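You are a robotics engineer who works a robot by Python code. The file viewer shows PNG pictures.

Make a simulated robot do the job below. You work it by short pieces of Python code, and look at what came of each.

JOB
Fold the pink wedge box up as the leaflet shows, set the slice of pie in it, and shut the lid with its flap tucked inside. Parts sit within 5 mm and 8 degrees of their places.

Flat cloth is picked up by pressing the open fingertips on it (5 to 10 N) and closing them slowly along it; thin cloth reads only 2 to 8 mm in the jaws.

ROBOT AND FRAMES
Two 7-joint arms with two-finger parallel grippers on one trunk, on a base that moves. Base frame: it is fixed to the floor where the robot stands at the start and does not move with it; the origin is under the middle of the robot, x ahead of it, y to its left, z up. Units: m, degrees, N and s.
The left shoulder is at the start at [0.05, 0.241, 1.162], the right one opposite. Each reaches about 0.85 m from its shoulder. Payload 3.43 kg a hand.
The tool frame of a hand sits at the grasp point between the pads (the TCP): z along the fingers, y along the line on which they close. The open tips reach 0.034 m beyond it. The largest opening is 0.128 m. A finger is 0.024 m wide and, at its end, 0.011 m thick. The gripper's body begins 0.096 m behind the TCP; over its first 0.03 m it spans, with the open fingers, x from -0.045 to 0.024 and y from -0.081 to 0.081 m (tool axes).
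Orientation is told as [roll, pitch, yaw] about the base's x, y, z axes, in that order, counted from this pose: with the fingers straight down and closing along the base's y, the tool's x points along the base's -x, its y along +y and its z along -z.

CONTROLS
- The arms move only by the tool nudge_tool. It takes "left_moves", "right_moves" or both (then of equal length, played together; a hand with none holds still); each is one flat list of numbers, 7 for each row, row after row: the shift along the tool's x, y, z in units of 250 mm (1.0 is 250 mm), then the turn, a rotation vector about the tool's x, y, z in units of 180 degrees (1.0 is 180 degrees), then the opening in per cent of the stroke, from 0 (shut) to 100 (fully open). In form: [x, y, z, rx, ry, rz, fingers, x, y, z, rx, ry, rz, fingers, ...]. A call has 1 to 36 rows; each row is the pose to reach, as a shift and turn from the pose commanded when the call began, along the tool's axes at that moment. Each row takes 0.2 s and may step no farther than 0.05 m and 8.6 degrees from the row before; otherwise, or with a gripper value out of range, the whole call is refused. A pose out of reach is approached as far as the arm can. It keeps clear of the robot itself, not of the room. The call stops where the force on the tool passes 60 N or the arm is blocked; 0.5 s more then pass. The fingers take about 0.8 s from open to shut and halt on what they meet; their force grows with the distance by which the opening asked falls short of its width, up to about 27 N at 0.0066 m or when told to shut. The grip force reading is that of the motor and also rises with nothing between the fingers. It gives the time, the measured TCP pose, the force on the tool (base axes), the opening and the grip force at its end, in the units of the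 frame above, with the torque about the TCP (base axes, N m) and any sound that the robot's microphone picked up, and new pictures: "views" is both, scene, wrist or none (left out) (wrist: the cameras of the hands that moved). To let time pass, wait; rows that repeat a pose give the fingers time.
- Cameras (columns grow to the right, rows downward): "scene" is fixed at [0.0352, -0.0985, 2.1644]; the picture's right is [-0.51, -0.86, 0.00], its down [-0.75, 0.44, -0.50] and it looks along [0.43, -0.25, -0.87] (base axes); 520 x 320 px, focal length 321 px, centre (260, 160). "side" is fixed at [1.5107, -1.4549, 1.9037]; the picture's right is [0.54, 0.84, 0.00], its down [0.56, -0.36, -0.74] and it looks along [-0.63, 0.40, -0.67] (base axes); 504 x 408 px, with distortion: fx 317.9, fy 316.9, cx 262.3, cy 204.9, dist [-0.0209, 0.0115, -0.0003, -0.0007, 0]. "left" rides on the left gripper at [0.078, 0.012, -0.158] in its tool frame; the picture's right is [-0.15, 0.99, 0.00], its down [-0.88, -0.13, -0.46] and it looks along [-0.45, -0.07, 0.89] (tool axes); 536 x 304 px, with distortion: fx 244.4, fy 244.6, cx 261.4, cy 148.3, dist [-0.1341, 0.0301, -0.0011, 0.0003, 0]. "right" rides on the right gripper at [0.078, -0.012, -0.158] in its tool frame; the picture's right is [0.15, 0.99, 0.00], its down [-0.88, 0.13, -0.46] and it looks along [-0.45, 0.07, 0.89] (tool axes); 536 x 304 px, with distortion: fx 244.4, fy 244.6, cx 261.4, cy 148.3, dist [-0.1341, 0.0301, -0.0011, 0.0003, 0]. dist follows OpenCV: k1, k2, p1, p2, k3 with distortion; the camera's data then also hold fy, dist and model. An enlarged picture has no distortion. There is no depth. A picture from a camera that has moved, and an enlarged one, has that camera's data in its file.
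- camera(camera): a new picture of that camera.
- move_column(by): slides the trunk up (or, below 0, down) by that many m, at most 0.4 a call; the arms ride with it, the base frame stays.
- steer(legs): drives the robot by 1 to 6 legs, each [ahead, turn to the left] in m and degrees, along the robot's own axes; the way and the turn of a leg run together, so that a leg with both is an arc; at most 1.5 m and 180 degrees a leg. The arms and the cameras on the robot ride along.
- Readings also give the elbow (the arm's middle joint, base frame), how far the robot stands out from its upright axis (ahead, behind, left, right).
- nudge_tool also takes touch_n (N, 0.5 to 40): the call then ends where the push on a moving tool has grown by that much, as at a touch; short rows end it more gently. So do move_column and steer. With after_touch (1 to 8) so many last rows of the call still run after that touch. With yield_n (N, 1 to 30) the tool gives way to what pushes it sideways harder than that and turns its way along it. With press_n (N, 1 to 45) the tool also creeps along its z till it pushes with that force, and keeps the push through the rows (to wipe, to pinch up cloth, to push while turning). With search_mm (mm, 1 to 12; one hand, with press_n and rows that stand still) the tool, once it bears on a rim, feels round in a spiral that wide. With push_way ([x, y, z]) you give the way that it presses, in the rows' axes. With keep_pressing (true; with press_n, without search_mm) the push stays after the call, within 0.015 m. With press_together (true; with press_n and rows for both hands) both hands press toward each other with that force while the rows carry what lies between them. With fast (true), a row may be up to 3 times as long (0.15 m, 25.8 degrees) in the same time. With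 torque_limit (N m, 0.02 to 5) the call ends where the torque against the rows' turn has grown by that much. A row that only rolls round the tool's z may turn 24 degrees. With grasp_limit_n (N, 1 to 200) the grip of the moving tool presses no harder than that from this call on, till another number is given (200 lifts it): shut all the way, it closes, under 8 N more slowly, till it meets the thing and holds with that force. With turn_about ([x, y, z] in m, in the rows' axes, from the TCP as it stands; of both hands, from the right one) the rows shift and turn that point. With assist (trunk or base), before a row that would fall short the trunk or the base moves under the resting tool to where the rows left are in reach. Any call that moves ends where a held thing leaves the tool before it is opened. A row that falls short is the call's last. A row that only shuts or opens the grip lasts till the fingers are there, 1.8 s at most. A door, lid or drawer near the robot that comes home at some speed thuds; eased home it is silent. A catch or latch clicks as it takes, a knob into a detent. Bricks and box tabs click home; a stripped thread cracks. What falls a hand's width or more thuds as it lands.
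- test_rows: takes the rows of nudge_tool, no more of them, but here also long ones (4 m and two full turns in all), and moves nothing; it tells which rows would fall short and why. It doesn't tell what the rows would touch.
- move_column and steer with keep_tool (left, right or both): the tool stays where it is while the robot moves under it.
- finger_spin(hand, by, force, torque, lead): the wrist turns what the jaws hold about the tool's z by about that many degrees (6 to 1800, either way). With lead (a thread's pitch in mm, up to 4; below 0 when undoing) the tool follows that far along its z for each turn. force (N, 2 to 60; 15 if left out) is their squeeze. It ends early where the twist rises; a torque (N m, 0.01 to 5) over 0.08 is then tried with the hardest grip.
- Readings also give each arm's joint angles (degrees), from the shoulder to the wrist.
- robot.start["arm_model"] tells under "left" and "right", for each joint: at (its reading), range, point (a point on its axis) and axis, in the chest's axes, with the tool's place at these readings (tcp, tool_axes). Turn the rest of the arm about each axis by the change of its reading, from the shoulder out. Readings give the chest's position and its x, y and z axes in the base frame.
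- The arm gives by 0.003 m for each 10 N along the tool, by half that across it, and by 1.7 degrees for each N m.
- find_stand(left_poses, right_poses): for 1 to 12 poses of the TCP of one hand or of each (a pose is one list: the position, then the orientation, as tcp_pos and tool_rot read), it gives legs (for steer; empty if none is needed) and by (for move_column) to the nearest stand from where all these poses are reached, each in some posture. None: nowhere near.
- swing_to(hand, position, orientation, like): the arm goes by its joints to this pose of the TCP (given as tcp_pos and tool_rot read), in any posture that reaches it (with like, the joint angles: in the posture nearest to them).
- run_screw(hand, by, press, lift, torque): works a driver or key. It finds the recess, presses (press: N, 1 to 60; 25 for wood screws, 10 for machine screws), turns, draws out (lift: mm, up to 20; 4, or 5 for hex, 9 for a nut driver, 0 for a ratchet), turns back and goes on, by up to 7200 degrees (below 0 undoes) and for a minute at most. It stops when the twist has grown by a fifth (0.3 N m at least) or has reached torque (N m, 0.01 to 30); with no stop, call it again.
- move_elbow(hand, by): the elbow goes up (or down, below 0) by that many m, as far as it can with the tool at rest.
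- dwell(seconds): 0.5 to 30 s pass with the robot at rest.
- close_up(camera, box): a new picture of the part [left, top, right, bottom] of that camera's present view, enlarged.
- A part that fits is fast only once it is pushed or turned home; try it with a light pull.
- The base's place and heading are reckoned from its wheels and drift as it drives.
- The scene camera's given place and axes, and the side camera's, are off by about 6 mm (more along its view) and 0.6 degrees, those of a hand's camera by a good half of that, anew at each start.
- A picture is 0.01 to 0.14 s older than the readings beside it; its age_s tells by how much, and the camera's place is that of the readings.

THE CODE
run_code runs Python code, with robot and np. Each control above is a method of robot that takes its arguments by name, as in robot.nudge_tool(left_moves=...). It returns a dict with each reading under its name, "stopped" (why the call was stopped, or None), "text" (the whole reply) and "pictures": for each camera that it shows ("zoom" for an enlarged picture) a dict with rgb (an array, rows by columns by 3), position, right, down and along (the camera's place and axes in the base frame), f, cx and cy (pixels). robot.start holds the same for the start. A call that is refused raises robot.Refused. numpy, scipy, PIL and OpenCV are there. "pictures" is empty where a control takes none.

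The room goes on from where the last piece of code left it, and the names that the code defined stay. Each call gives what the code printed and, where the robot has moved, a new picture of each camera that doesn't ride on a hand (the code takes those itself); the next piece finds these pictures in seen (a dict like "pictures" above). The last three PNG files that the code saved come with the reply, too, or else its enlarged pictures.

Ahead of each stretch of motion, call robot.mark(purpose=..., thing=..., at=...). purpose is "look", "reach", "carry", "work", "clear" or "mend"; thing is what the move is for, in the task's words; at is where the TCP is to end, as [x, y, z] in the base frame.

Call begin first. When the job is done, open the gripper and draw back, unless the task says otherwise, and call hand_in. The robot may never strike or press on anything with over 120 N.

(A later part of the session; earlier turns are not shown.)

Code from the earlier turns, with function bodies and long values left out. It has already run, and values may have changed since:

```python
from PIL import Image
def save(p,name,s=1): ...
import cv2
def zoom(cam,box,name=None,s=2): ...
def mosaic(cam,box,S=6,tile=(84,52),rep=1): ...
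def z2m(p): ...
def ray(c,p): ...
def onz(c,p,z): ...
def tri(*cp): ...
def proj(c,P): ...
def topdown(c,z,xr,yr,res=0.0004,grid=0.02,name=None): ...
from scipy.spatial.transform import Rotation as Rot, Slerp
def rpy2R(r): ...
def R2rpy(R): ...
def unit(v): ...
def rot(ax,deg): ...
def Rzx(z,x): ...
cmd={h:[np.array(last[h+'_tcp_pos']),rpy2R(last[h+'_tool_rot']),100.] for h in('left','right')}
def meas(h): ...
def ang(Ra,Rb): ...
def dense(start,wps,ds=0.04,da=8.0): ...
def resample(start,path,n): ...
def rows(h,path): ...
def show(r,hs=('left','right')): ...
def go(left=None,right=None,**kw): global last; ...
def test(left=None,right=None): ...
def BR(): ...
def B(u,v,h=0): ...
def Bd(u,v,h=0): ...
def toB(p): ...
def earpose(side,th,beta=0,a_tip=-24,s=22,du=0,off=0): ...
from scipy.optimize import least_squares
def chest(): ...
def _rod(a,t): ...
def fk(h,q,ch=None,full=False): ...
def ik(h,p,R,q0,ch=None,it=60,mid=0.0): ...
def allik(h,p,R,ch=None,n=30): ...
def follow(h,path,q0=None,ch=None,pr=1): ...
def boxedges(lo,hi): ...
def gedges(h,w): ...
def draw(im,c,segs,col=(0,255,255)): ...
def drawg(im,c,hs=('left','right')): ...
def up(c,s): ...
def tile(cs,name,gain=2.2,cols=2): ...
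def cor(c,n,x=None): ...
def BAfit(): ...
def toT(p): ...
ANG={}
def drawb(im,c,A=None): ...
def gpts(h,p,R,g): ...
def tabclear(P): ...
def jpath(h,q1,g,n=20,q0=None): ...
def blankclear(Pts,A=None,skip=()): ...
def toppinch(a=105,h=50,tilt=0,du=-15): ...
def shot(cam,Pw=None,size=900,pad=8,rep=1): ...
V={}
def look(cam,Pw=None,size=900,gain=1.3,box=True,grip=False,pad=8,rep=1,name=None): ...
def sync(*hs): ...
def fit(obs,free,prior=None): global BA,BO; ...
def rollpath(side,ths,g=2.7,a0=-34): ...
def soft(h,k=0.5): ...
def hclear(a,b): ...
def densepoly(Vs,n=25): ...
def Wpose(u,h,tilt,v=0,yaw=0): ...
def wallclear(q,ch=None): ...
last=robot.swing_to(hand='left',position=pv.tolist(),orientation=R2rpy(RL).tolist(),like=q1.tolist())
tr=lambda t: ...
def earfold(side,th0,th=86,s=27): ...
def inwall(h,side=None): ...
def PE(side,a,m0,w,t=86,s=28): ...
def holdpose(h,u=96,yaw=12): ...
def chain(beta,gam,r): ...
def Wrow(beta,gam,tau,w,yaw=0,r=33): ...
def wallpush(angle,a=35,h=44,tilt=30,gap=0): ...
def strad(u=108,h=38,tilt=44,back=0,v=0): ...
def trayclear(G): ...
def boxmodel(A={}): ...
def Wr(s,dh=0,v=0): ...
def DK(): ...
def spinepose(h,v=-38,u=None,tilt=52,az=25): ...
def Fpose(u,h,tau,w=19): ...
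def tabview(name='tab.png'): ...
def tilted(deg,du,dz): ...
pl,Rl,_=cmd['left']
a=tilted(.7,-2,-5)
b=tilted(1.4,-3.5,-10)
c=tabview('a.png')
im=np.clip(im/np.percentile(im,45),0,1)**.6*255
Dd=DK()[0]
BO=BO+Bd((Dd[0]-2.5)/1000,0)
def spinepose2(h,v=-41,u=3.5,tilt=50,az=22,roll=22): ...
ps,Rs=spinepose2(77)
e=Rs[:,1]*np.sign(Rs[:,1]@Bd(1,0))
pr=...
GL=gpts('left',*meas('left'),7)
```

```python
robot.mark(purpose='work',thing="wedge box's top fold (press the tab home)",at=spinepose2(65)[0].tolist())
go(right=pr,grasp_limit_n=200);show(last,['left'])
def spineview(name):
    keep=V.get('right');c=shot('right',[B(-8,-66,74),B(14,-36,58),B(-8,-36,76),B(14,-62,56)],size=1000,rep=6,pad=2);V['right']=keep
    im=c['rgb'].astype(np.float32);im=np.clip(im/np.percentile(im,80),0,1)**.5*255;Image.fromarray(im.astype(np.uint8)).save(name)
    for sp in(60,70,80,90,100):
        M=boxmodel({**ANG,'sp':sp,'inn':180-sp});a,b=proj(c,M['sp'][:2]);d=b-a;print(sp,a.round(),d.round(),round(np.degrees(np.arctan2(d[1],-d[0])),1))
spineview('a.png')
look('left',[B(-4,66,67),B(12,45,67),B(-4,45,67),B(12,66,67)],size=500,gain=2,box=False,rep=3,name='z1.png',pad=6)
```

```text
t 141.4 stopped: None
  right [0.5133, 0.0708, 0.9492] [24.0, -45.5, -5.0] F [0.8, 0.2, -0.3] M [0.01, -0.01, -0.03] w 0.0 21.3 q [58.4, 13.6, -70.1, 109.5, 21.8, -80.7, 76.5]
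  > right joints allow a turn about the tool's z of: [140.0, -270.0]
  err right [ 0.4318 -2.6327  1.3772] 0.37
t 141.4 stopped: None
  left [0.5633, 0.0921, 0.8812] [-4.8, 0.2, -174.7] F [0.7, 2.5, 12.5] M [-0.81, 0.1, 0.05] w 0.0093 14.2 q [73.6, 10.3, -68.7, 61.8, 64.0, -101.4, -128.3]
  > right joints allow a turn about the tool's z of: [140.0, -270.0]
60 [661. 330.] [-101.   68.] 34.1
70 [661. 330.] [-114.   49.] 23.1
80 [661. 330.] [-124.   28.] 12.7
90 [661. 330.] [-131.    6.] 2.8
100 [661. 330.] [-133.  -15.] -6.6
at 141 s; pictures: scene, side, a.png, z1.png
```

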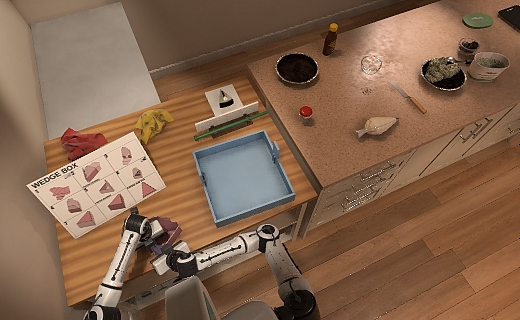

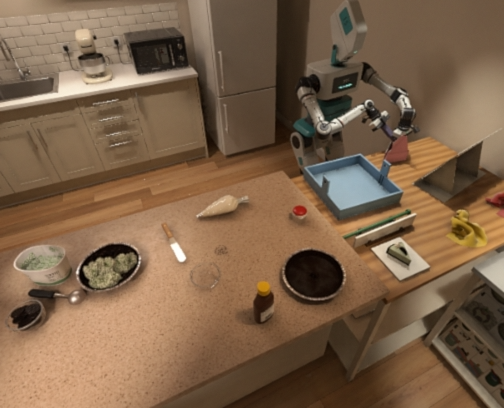

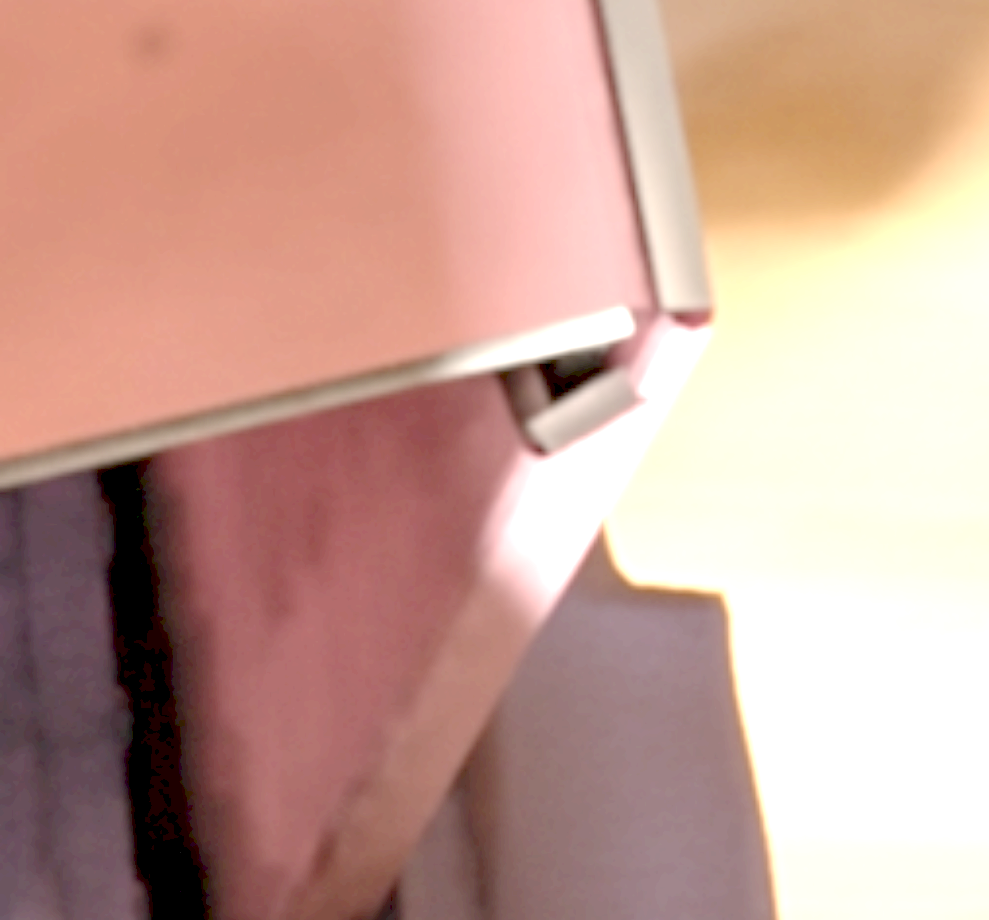

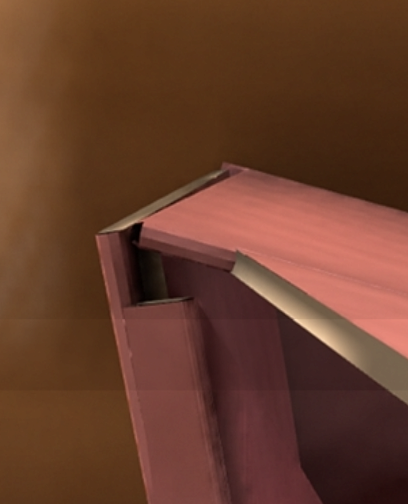

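```python
sync('right');p0,Q0,_=cmd['right'];p0=p0+Bd(-.0015,0)
go(right=[(p0-[0,0,.005],Q0,0)]*8,press_n=22,push_way=(Q0.T@[0,0,-1]).tolist(),keep_pressing=True);show(last,['left']);sync('right')
p1,Q1=meas('right');print('tip edge',toB(p1+Q1[:,2]*.034+Q1[:,0]*.0115),DK())
spineview('a.png')
look('right',[B(-20,-66,90),B(25,-45,50),B(-20,-30,95),B(25,-60,40)],size=700,gain=2,box=False)
```

```text
t 143.1 stopped: None
  right [0.513, 0.0703, 0.9327] [25.4, -46.8, -6.1] F [-0.9, -6.6, 20.4] M [0.13, -0.23, -0.03] w 0.0 21.5 q [55.8, 14.1, -71.4, 109.1, 17.7, -77.9, 77.4]
  > left_mean force: [2.64, 1.59, 8.93]
  > right_mean force: [-1.37, -4.47, 14.47]
  > right_still pressing with: 22
  > right joints allow a turn about the tool's z of: [130.0, -260.0]
  > heard: click
  err right [ -0.1591  -1.9934 -11.5   ] 1.62
t 143.1 stopped: None
  left [0.5628, 0.0924, 0.8787] [-4.8, 0.5, -174.6] F [3.0, 1.1, 6.5] M [-0.82, -0.11, 0.01] w 0.0096 15.3 q [73.3, 10.5, -68.8, 62.1, 63.7, -101.0, -128.2]
  > left_mean force: [2.64, 1.59, 8.93]
  > right_mean force: [-1.37, -4.47, 14.47]
  > right_still pressing with: 22
  > right joints allow a turn about the tool's z of: [130.0, -260.0]
  > heard: click
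tip edge [  6.4156 -40.2123  62.4921] (array([ 2.4, -5.4,  3.6]), array([-7.1, -5.4,  4.4]))
60 [666. 299.] [-98.  73.] 36.7
70 [666. 299.] [-111.   54.] 25.7
80 [666. 299.] [-121.   33.] 15.1
90 [666. 299.] [-128.   11.] 4.9
100 [666. 299.] [-130.  -11.] -4.9
at 143 s; pictures: scene, side, a.png, v_right.png
```

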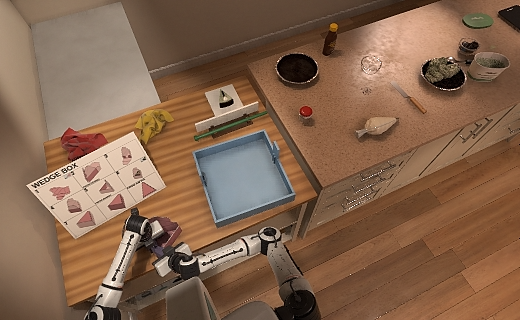

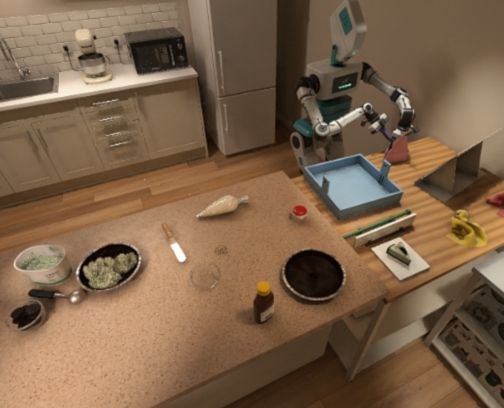

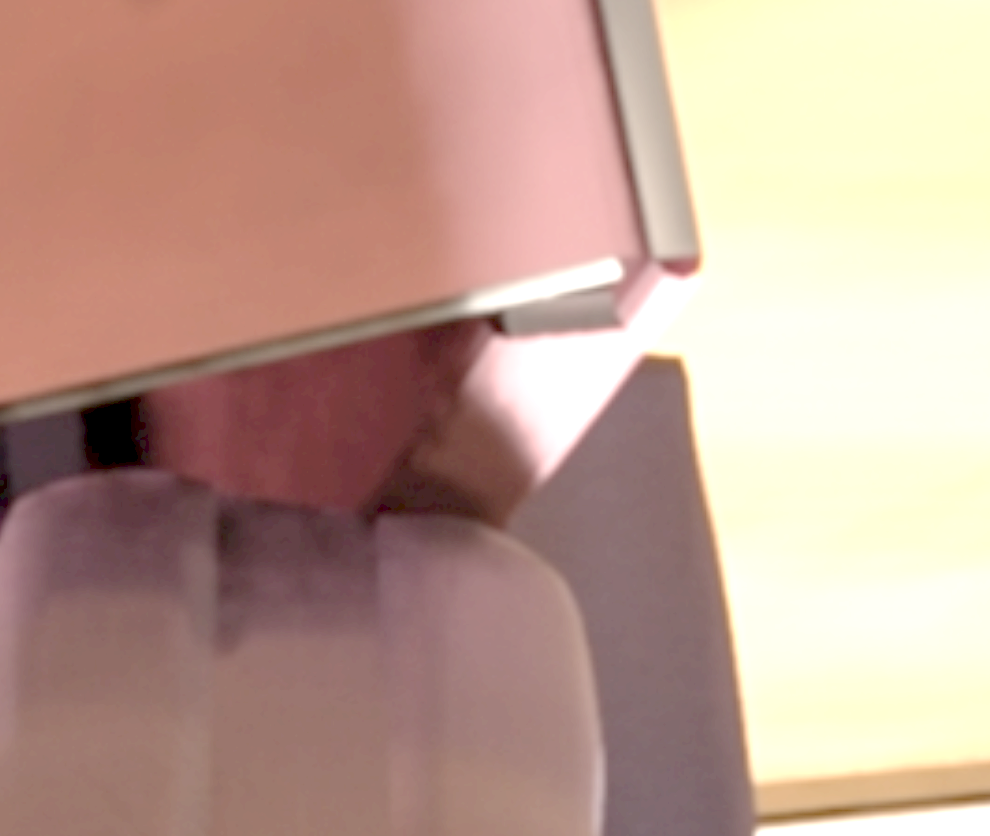

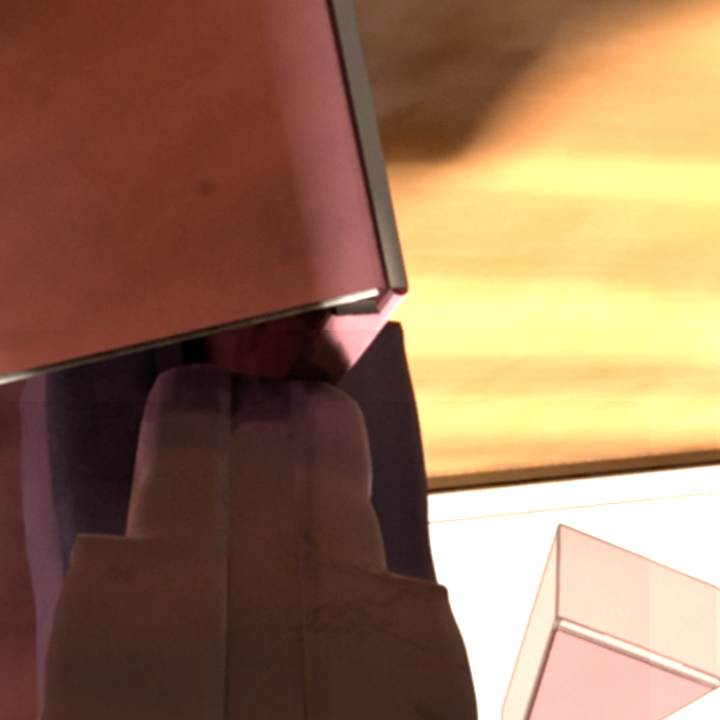

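```python
pl,Rl,_=cmd['left'];pm,Rm=meas('left')
robot.mark(purpose='clear',thing='wedge box',at=(pm+[0,0,.09]).tolist())
Rv=rot(Bd(0,1),-3)@Rl
go(left=[(pl+[0,0,.003],Rl,0),(pl+[0,0,.004],Rl,20),(pm+[0,0,.012],Rv,20),(pm+Bd(-.003,0,.04),Rv,20)],grasp_limit_n=200)
p0,Q0=meas('right');cmd['right'][0]=p0-[0,0,.011];cmd['right'][1]=Rs
go(right=dense(cmd['right'],[(p0+Bd(0,-.002,.014),Rs,0,2)]))
ANG.update(sp=90,inn=90,wL=90,wR=90)
spineview('a.png')
look('left',[B(-4,66,67),B(30,-45,0),B(-4,-45,67),B(30,50,0)],size=900,gain=2.5,box=False,rep=2,pad=4)
look('scene',size=700)
```

```text
t 145.3 stopped: None
  left [0.5629, 0.0965, 0.9197] [-3.5, 0.2, -174.7] F [0.2, 0.4, -0.8] M [-0.01, 0.02, 0.02] w 0.0256 0.1 q [76.3, 11.8, -66.2, 64.3, 66.0, -104.9, -127.9]
  > right_still pressing with: 22
  > left joints allow a turn about the tool's z of: [40.0, -300.0]
  err left [0.3819 1.1133 1.    ] 0.58
t 146.8 stopped: None
  right [0.5113, 0.0731, 0.9432] [24.1, -45.3, -4.8] F [-0.9, 0.6, -0.9] M [0.01, 0.0, -0.02] w 0.0 21.3 q [57.1, 13.2, -70.1, 109.5, 20.6, -80.7, 76.3]
  > right joints allow a turn about the tool's z of: [130.0, -270.0]
  err right [-0.4088  0.3879 -1.8   ] 0.05
60 [674. 323.] [-102.   71.] 34.8
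70 [674. 323.] [-116.   51.] 23.9
80 [674. 323.] [-126.   30.] 13.4
90 [674. 323.] [-132.    8.] 3.5
100 [674. 323.] [-134.  -14.] -6.0
at 147 s; pictures: scene, side, a.png, v_left.png, v_scene.png
```

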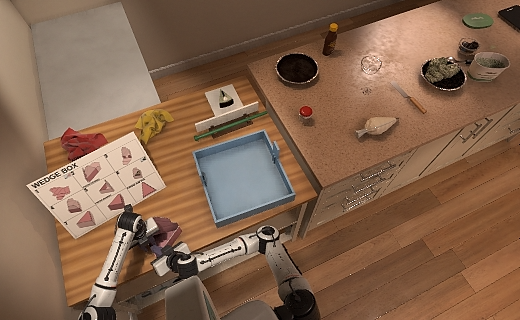

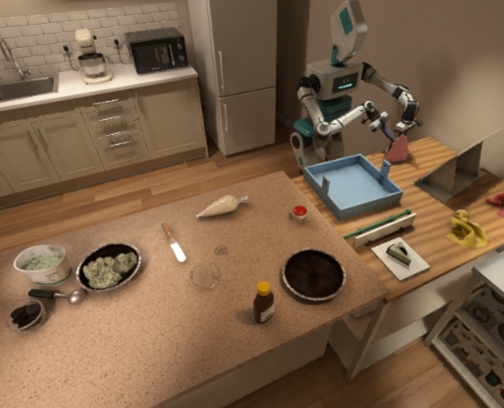

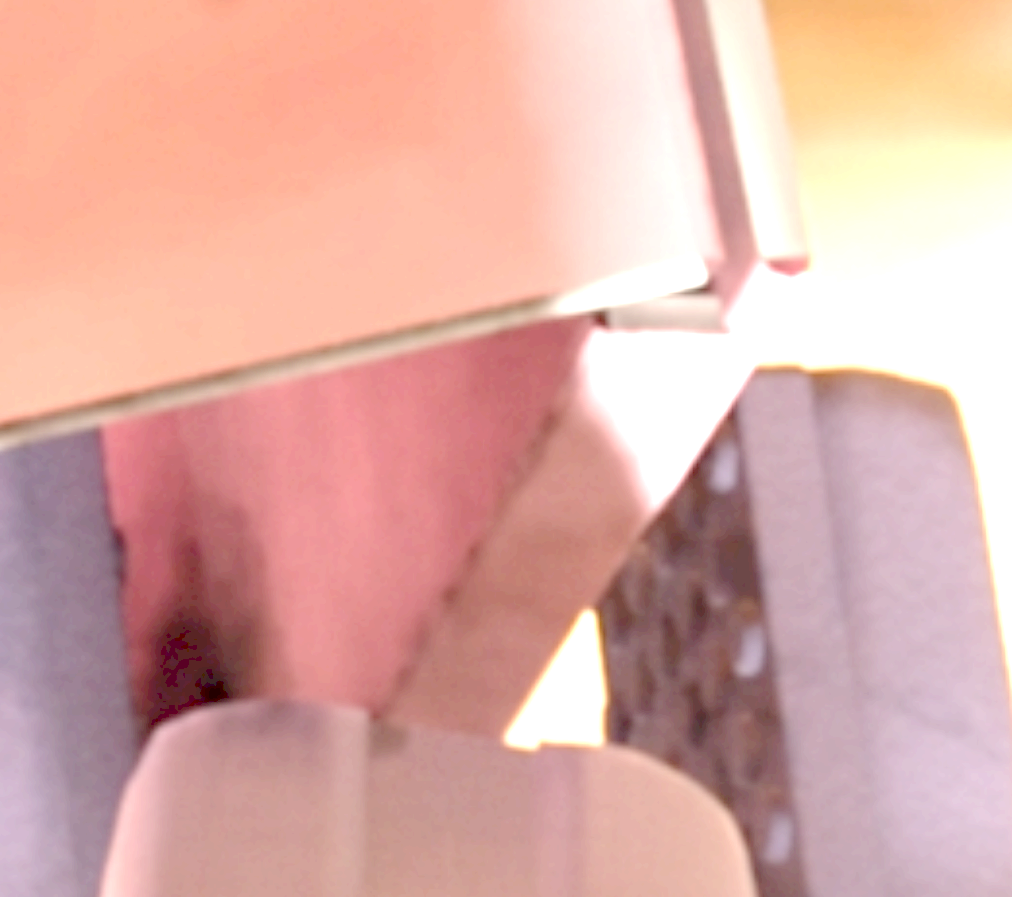

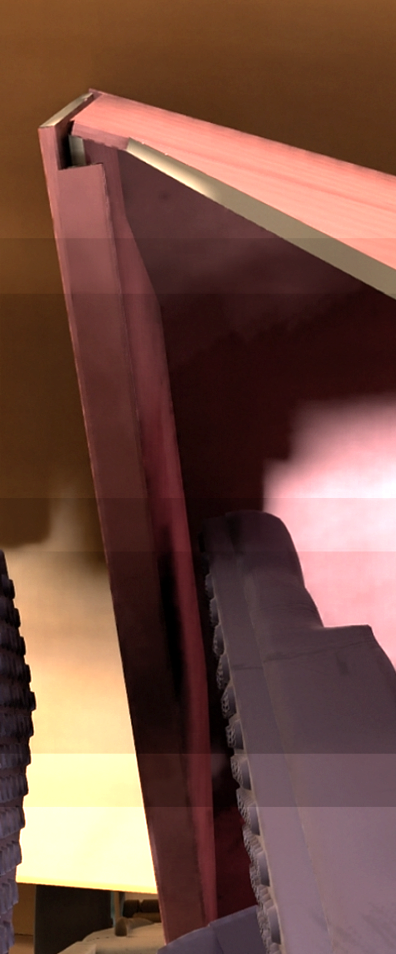

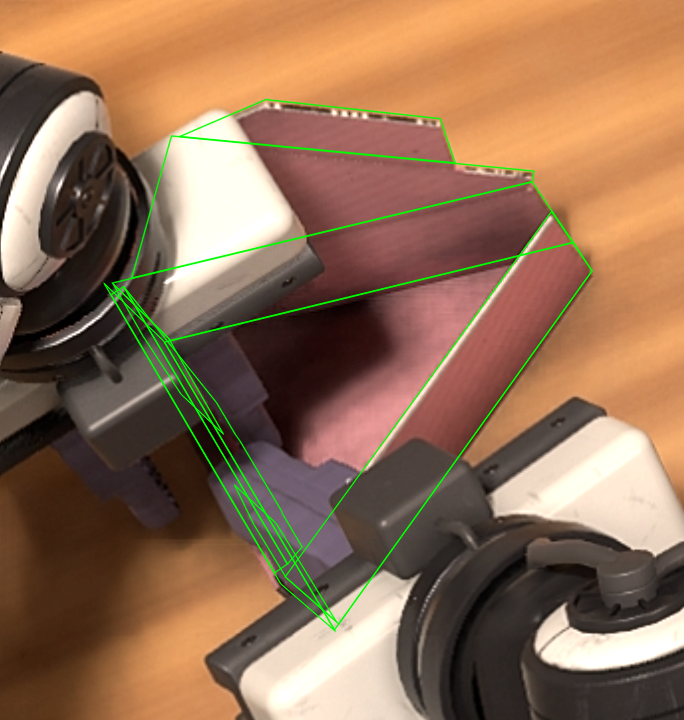

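```python
import inspect
for cam in ('scene','side'):
    c=robot.camera(camera=cam)['pictures'][cam]
    H,W=c['rgb'].shape[:2]
    mm=mosaic(cam,[0,0,W,H],S=3,tile=(int(W/3),int(H/3)))
    Image.fromarray(cv2.convertScaleAbs(mm['rgb'],alpha=1.2)).save('o_'+cam+'.png')
    print(cam,c['position'],c['right'],c['down'],c['along'])
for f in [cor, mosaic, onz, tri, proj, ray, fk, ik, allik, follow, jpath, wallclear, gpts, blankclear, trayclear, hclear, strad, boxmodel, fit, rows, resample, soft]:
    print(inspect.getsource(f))
```

```text
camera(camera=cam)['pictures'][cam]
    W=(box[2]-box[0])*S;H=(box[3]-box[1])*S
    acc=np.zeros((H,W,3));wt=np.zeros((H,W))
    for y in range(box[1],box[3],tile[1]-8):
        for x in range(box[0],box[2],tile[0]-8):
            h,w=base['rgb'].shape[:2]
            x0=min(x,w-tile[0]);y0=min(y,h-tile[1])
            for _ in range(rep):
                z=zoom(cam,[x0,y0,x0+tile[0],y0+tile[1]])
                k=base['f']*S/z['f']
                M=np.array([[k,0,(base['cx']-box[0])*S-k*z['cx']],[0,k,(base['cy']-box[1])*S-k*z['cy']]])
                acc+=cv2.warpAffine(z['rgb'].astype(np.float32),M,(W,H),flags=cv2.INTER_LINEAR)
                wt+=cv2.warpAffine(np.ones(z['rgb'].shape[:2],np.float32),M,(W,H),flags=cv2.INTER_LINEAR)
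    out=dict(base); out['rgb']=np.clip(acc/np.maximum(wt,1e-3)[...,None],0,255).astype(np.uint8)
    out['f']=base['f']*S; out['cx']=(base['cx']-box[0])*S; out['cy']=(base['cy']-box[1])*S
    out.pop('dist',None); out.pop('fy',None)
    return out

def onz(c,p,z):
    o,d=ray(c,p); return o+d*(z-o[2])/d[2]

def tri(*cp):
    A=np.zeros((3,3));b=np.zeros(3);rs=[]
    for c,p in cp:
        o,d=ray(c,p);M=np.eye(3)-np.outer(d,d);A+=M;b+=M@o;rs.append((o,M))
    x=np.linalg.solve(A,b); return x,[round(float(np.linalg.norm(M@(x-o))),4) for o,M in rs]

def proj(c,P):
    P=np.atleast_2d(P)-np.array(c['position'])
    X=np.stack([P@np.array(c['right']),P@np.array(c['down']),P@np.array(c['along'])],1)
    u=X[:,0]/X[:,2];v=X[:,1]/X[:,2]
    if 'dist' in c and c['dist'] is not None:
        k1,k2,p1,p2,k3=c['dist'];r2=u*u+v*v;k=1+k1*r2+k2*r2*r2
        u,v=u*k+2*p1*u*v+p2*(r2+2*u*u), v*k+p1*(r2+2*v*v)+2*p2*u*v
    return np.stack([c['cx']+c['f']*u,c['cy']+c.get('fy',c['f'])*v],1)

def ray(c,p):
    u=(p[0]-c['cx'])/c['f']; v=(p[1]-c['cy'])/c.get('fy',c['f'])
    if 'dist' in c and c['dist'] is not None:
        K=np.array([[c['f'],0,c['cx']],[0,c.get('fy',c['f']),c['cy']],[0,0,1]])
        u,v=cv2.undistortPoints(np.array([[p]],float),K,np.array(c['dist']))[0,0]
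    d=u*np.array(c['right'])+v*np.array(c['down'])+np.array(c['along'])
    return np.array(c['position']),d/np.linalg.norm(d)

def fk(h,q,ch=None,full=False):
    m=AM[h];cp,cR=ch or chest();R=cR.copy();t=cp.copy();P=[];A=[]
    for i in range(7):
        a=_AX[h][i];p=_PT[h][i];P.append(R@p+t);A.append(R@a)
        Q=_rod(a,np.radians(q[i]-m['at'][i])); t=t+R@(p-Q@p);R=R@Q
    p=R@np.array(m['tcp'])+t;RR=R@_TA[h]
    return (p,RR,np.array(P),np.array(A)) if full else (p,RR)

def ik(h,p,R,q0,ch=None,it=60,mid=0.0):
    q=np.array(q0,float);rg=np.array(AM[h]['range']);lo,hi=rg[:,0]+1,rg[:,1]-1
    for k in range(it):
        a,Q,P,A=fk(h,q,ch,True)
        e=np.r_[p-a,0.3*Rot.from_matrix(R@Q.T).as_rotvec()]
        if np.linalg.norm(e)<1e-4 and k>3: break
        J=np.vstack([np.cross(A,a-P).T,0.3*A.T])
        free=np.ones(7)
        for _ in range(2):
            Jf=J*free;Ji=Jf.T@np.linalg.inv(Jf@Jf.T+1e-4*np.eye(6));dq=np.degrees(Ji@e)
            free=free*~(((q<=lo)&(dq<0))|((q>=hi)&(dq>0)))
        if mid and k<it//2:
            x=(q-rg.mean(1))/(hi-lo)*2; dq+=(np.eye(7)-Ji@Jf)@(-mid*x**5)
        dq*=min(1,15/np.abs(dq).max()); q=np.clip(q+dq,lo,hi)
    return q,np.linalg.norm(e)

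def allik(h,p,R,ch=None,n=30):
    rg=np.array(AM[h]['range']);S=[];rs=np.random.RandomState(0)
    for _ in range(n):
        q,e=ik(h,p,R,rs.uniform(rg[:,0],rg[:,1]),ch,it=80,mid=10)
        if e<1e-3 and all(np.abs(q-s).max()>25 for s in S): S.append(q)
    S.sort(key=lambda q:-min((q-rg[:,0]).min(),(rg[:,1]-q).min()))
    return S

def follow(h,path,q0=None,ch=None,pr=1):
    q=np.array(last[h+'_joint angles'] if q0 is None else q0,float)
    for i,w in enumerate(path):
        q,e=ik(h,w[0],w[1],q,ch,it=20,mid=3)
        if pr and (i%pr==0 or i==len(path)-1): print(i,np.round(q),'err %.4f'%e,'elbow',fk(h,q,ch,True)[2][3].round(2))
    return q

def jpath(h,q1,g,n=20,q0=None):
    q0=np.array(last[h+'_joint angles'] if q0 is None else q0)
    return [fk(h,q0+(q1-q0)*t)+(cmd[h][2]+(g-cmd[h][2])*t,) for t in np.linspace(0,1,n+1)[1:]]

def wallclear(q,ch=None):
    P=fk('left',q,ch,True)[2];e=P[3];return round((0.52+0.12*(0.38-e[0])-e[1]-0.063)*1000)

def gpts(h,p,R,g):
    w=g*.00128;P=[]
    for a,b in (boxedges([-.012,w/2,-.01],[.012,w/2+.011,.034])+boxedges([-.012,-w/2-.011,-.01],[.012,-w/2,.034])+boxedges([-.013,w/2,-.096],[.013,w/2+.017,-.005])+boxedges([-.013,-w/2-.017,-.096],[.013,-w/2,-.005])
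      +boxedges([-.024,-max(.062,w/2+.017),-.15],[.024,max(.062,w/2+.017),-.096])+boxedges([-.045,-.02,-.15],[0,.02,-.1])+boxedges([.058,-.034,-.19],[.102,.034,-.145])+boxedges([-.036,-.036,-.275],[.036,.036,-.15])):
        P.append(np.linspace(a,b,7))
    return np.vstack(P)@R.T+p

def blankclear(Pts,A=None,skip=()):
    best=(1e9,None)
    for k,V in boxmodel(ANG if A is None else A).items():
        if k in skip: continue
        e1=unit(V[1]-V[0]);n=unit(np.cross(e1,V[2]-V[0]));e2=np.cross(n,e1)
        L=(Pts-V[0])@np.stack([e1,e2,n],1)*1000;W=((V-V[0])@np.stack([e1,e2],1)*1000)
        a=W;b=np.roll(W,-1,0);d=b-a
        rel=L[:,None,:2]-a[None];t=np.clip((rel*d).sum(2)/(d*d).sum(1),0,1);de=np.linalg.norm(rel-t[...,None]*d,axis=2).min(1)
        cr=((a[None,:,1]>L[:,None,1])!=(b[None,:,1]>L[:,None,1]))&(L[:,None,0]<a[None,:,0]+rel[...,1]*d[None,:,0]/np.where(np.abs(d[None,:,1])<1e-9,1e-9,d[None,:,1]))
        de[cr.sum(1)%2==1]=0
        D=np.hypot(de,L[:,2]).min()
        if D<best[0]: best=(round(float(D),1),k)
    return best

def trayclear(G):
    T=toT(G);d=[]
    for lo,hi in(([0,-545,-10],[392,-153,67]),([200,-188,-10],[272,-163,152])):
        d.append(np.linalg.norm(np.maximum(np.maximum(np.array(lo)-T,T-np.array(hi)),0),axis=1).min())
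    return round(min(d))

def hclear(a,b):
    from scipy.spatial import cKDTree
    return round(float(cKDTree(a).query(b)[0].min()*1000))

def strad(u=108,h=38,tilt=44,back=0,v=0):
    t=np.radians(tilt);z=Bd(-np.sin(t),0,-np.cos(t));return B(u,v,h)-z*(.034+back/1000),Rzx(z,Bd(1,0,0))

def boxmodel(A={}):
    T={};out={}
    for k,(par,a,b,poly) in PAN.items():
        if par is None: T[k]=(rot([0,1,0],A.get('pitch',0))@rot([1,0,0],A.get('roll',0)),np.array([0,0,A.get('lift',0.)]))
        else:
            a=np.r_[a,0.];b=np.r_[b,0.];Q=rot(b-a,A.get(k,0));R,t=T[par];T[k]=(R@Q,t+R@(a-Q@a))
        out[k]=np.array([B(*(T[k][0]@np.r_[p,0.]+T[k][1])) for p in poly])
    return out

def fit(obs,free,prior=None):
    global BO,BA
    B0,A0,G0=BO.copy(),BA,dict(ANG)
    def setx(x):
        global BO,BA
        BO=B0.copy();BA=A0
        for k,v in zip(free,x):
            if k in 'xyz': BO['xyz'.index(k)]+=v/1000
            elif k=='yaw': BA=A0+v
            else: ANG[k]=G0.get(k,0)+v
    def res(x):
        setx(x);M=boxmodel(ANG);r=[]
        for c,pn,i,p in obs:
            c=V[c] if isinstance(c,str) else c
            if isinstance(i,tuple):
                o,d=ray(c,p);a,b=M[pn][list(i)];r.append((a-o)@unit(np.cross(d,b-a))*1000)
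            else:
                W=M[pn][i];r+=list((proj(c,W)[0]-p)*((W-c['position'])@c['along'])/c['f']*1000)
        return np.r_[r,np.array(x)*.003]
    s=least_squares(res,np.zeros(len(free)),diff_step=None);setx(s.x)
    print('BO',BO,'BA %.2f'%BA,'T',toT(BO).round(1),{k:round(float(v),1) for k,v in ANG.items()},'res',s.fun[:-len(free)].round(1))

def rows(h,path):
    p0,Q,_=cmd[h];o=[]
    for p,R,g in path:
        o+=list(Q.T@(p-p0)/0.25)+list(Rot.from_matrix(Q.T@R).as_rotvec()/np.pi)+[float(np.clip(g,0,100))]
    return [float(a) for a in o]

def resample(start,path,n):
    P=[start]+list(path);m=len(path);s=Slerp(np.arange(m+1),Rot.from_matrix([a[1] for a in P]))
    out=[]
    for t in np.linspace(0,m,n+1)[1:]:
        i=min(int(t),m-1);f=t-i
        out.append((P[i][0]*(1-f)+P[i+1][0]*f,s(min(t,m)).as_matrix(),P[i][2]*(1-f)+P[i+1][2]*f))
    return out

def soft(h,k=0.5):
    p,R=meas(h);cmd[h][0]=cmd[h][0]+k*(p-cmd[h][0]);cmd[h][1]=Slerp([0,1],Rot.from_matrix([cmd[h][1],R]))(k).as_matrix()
at 147 s; pictures: o_scene.png, o_side.png
```

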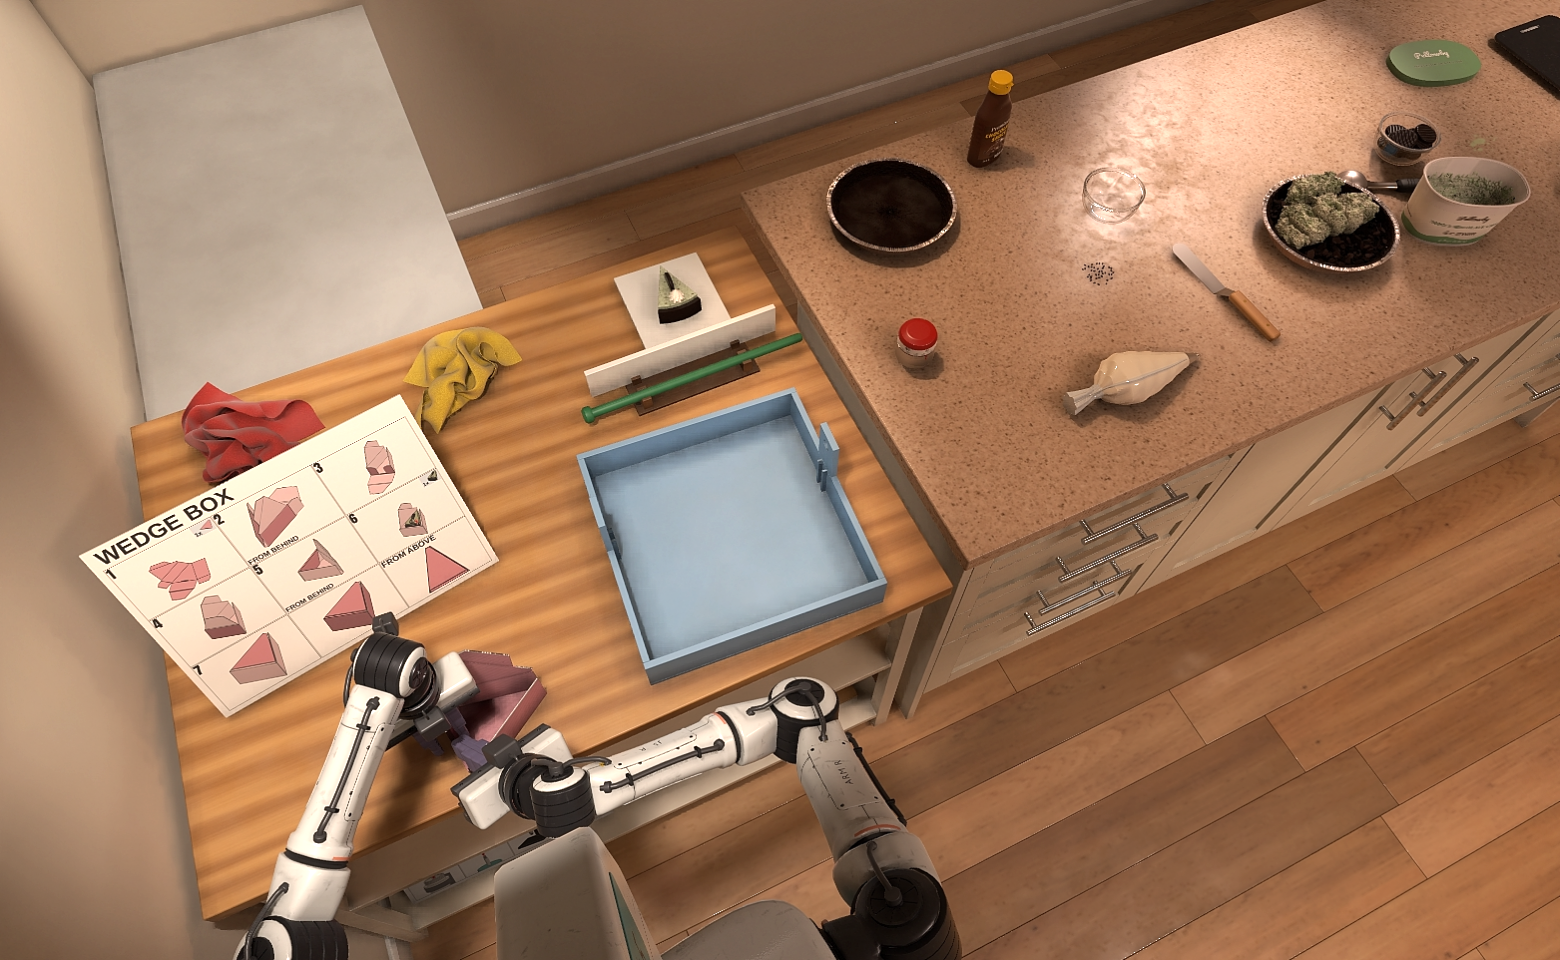

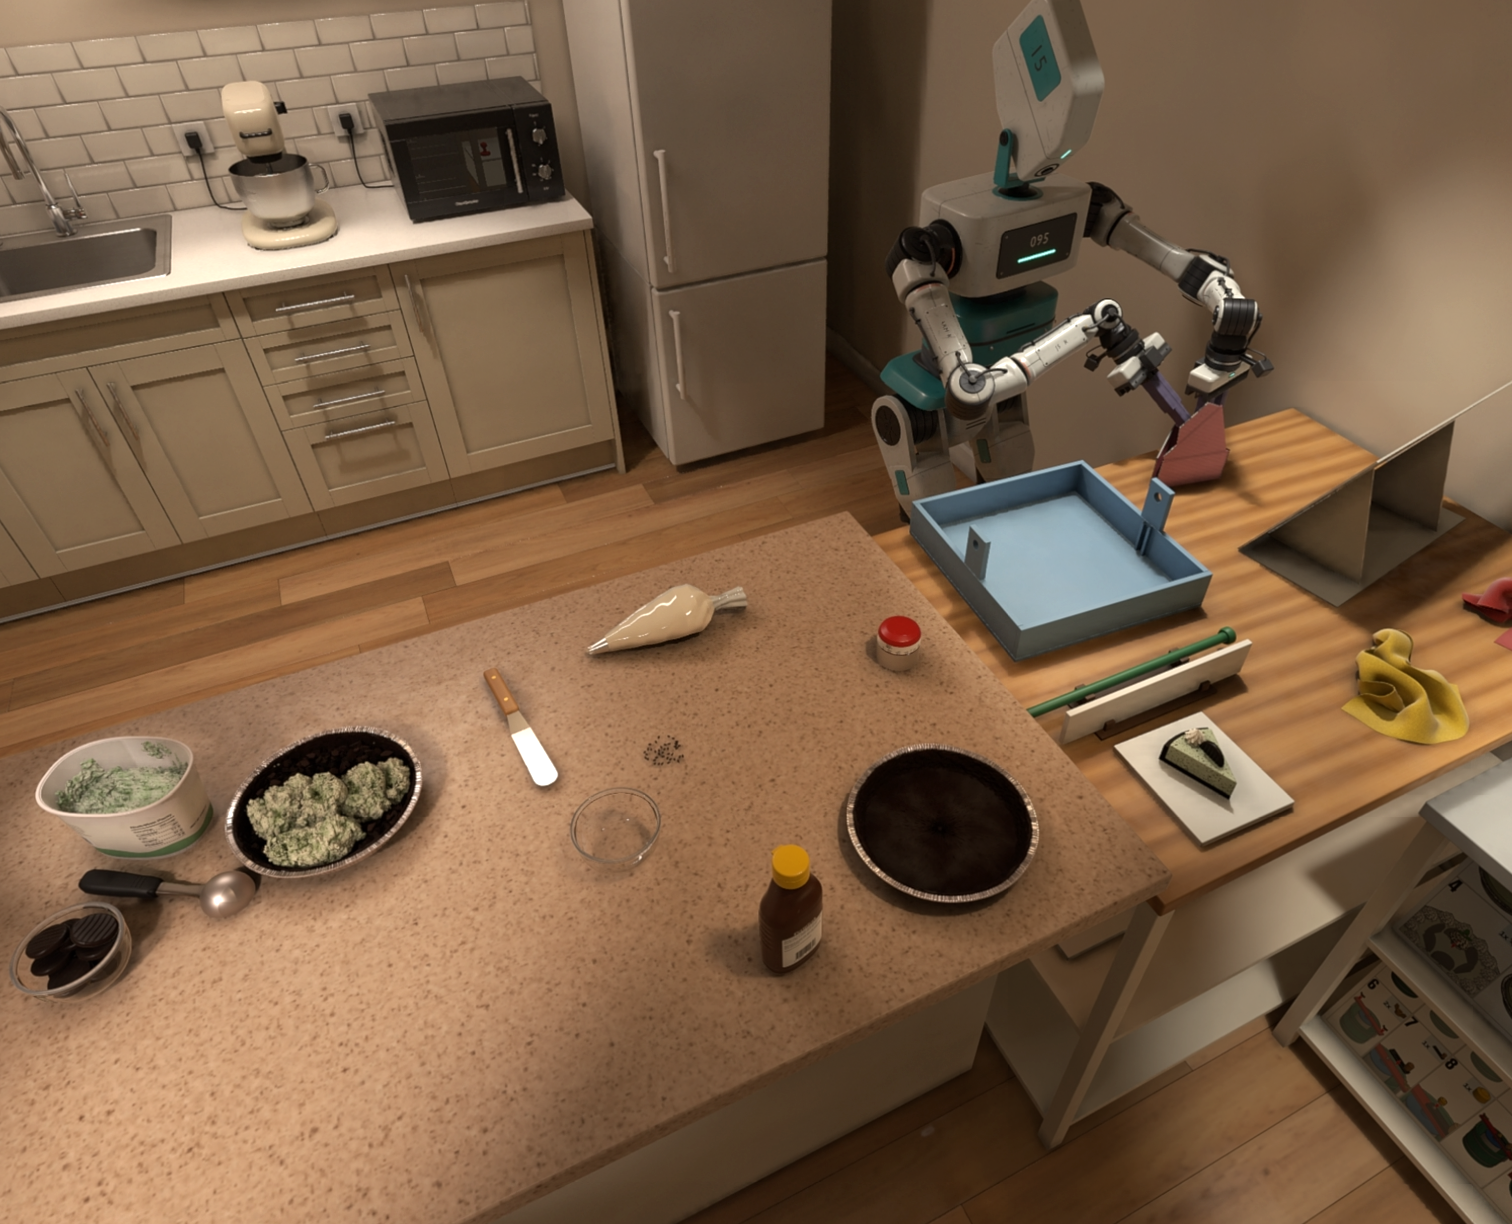

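```python
Pp=np.array([[1.04,-0.58,0.85],[1.17,-0.58,0.85],[1.04,-0.47,0.85],[1.17,-0.47,0.85],[1.04,-0.58,0.915],[1.17,-0.47,0.915],[1.17,-0.58,0.915],[1.04,-0.47,0.915]])
cp1=look('scene',Pp,size=900,box=False,pad=2,rep=3,name='p_scene.png')
cp2=look('side',Pp,size=900,box=False,pad=2,rep=3,name='p_side.png',gain=1.7)
mm=mosaic('scene',[60,140,170,240],S=10,tile=(86,53))
Image.fromarray(mm['rgb']).save('leaf.png')
print(cp1['rgb'].shape,cp2['rgb'].shape)
```

```text
(888, 864, 3) (782, 901, 3)
at 147 s; pictures: p_scene.png, p_side.png, leaf.png
```

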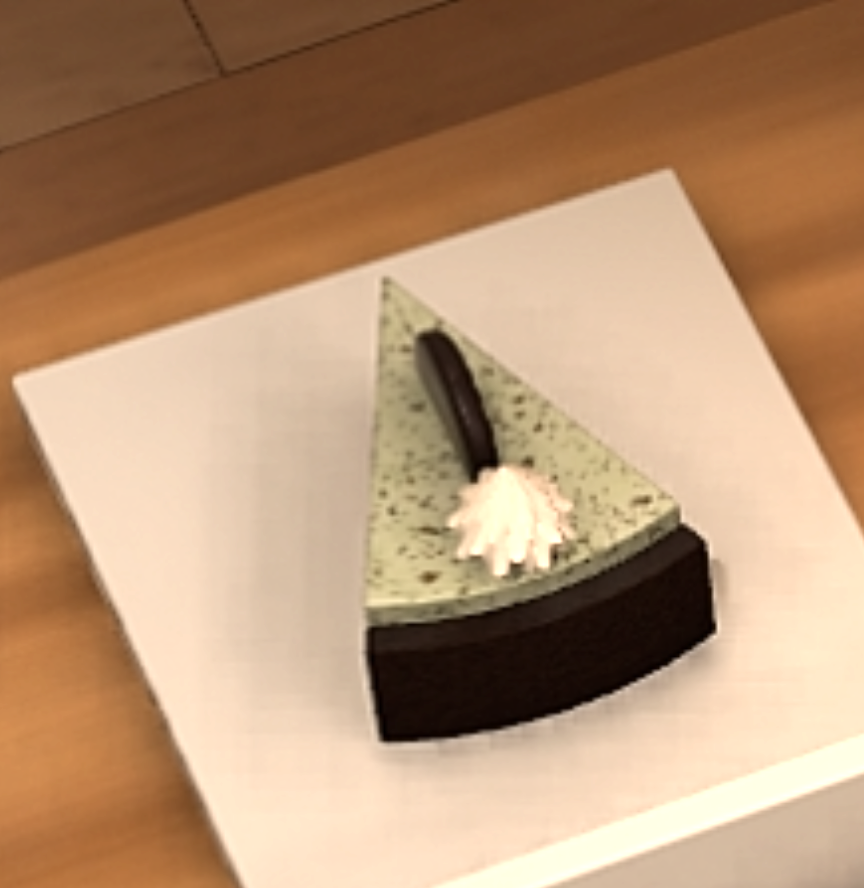

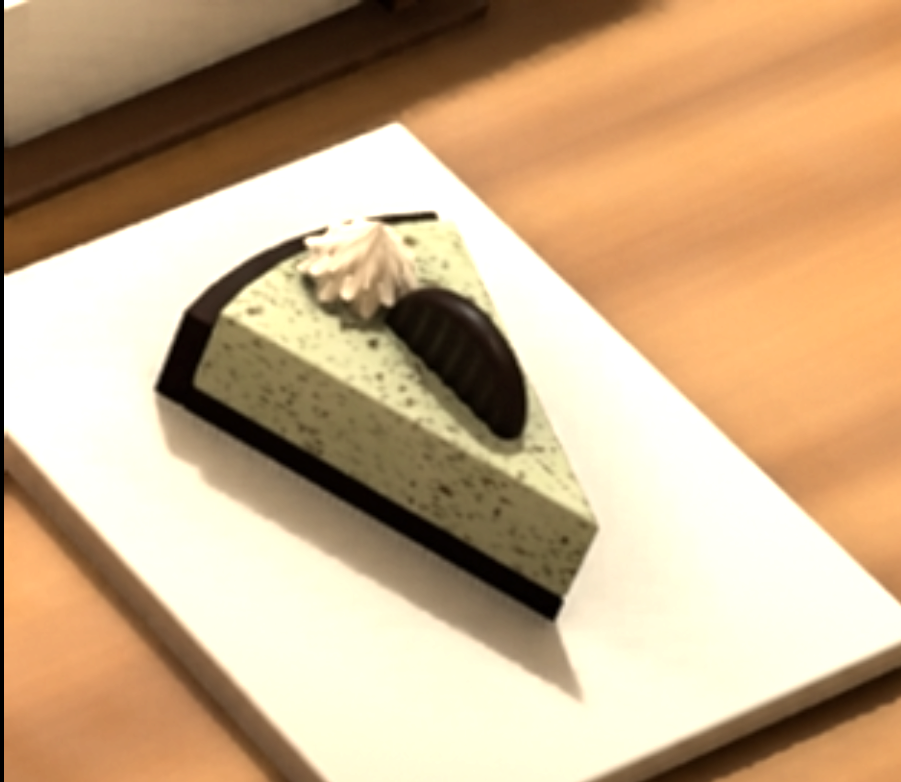

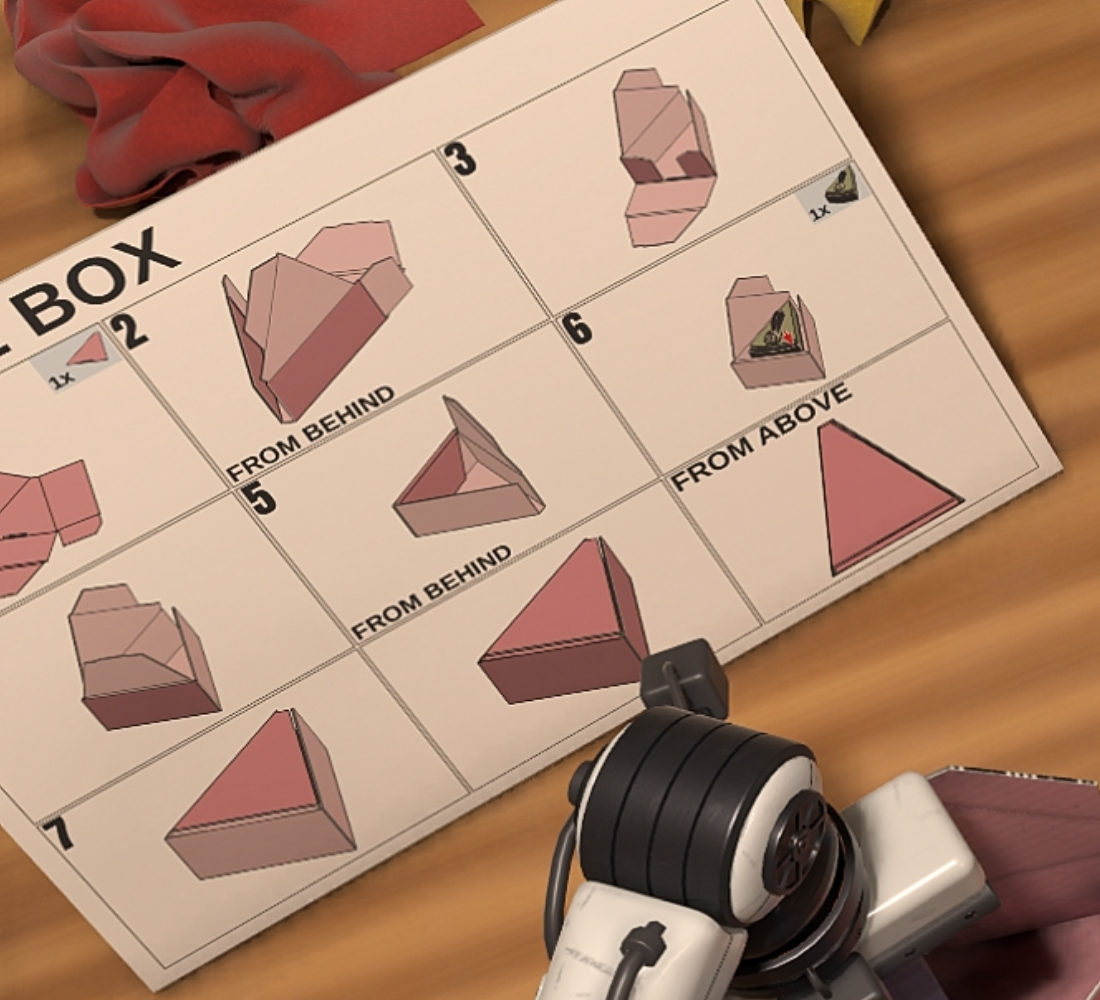

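```python
def piept(x,r,a,h):
    yaw=np.radians(x[3]);d=yaw+np.pi-np.radians(a)   # a>0: left (+y) side
    return np.array([x[0]+r*np.cos(d)/1000,x[1]+r*np.sin(d)/1000,x[2]+h/1000])
def pres(x):
    R_,Rf,H_,Hc,al=x[4:9]
    O=[(cp1,(0,0,H_),(385,277)),(cp1,(Rf,al,H_),(365,606)),(cp1,(Rf,-al,H_),(680,508)),(cp1,(R_,al,Hc),(367,652)),(cp1,(R_,-al,Hc),(706,541)),(cp1,(R_,al,0),(382,741)),(cp1,(R_,-al,0),(717,631)),
       (cp2,(0,0,H_),(599,524)),(cp2,(0,0,0),(555,622)),(cp2,(Rf,-al,H_),(222,307)),(cp2,(R_,-al,Hc),(187,308)),(cp2,(R_,-al,0),(156,390)),(cp2,(Rf,al,H_),(456,222))]
    r=[]
    for c,k,p in O:
        W=piept(x,*k)+(x[9:12]/1000 if c is cp2 else -x[9:12]/1000)
        r+=list((proj(c,W)[0]-p)*((W-c['position'])@c['along'])/c['f']*1000)
    return np.r_[r,x[9:12]*0.05]
s=least_squares(pres,[1.154,-0.536,0.851,-8.6,105,95,36,30,22.5,0,0,0]);PX=s.x
print(PX.round(4),s.fun.round(1))
pa=np.array([np.cos(np.radians(PX[3])),np.sin(np.radians(PX[3])),0]);pl=np.cross([0,0,1],pa)
def PP(s,l,h): return PX[:3]+(-s*pa+l*pl+np.array([0,0,h]))/1000   # s from the tip backwards
def onpl(c,p,l,off):
    o,d=ray(c,p);o=o-off;t=((PP(0,l,0)-o)@pl)/(d@pl);W=o+t*d-PX[:3];return np.round([-W@pa*1000,W[2]*1000],1)
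off=PX[9:12]/1000
for p in [(385,320),(400,305),(425,296),(455,305),(480,330),(500,370),(508,410),(503,438)]: print(p,onpl(cp2,p,-4.5,off))
for p in [(430,287),(470,298),(500,328),(522,375),(527,410),(520,435)]: print('far',p,onpl(cp2,p,4.5,off))
print('rosette top',onpl(cp2,(378,222),0,off),onpl(cp1,(503,468),0,-off))
```

```text
[  1.1553  -0.5375   0.8547  -8.6873 102.1197  94.5113  35.6491  30.2493  22.3668   0.768   -1.594    2.6266] [ 0.5 -0.3  0.1  0.3 -0.1 -0.5 -0.1 -0.2 -0.1  0.   0.   0.2 -0.3  0.4  0.2  0.5 -0.3 -0.4  0.   0.9  0.1  0.2  0.  -0.3 -0.  -0.9  0.  -0.1  0.1]
(385, 320) [67.6 38.3]
(400, 305) [65.5 46. ]
(425, 296) [60.5 54.7]
(455, 305) [52.5 60. ]
(480, 330) [44.2 59.9]
(500, 370) [35.5 54.9]
(508, 410) [29.6 46.9]
(503, 438) [27.8 38.6]
far (430, 287) [66.  47.7]
far (470, 298) [55.5 55. ]
far (500, 328) [45.4 54.9]
far (522, 375) [35.5 48.6]
far (527, 410) [30.8 41.1]
far (520, 435) [29.7 33. ]
rosette top [82.3 56.4] [81.  57.2]
at 147 s; pictures: none, as the robot has not moved
```

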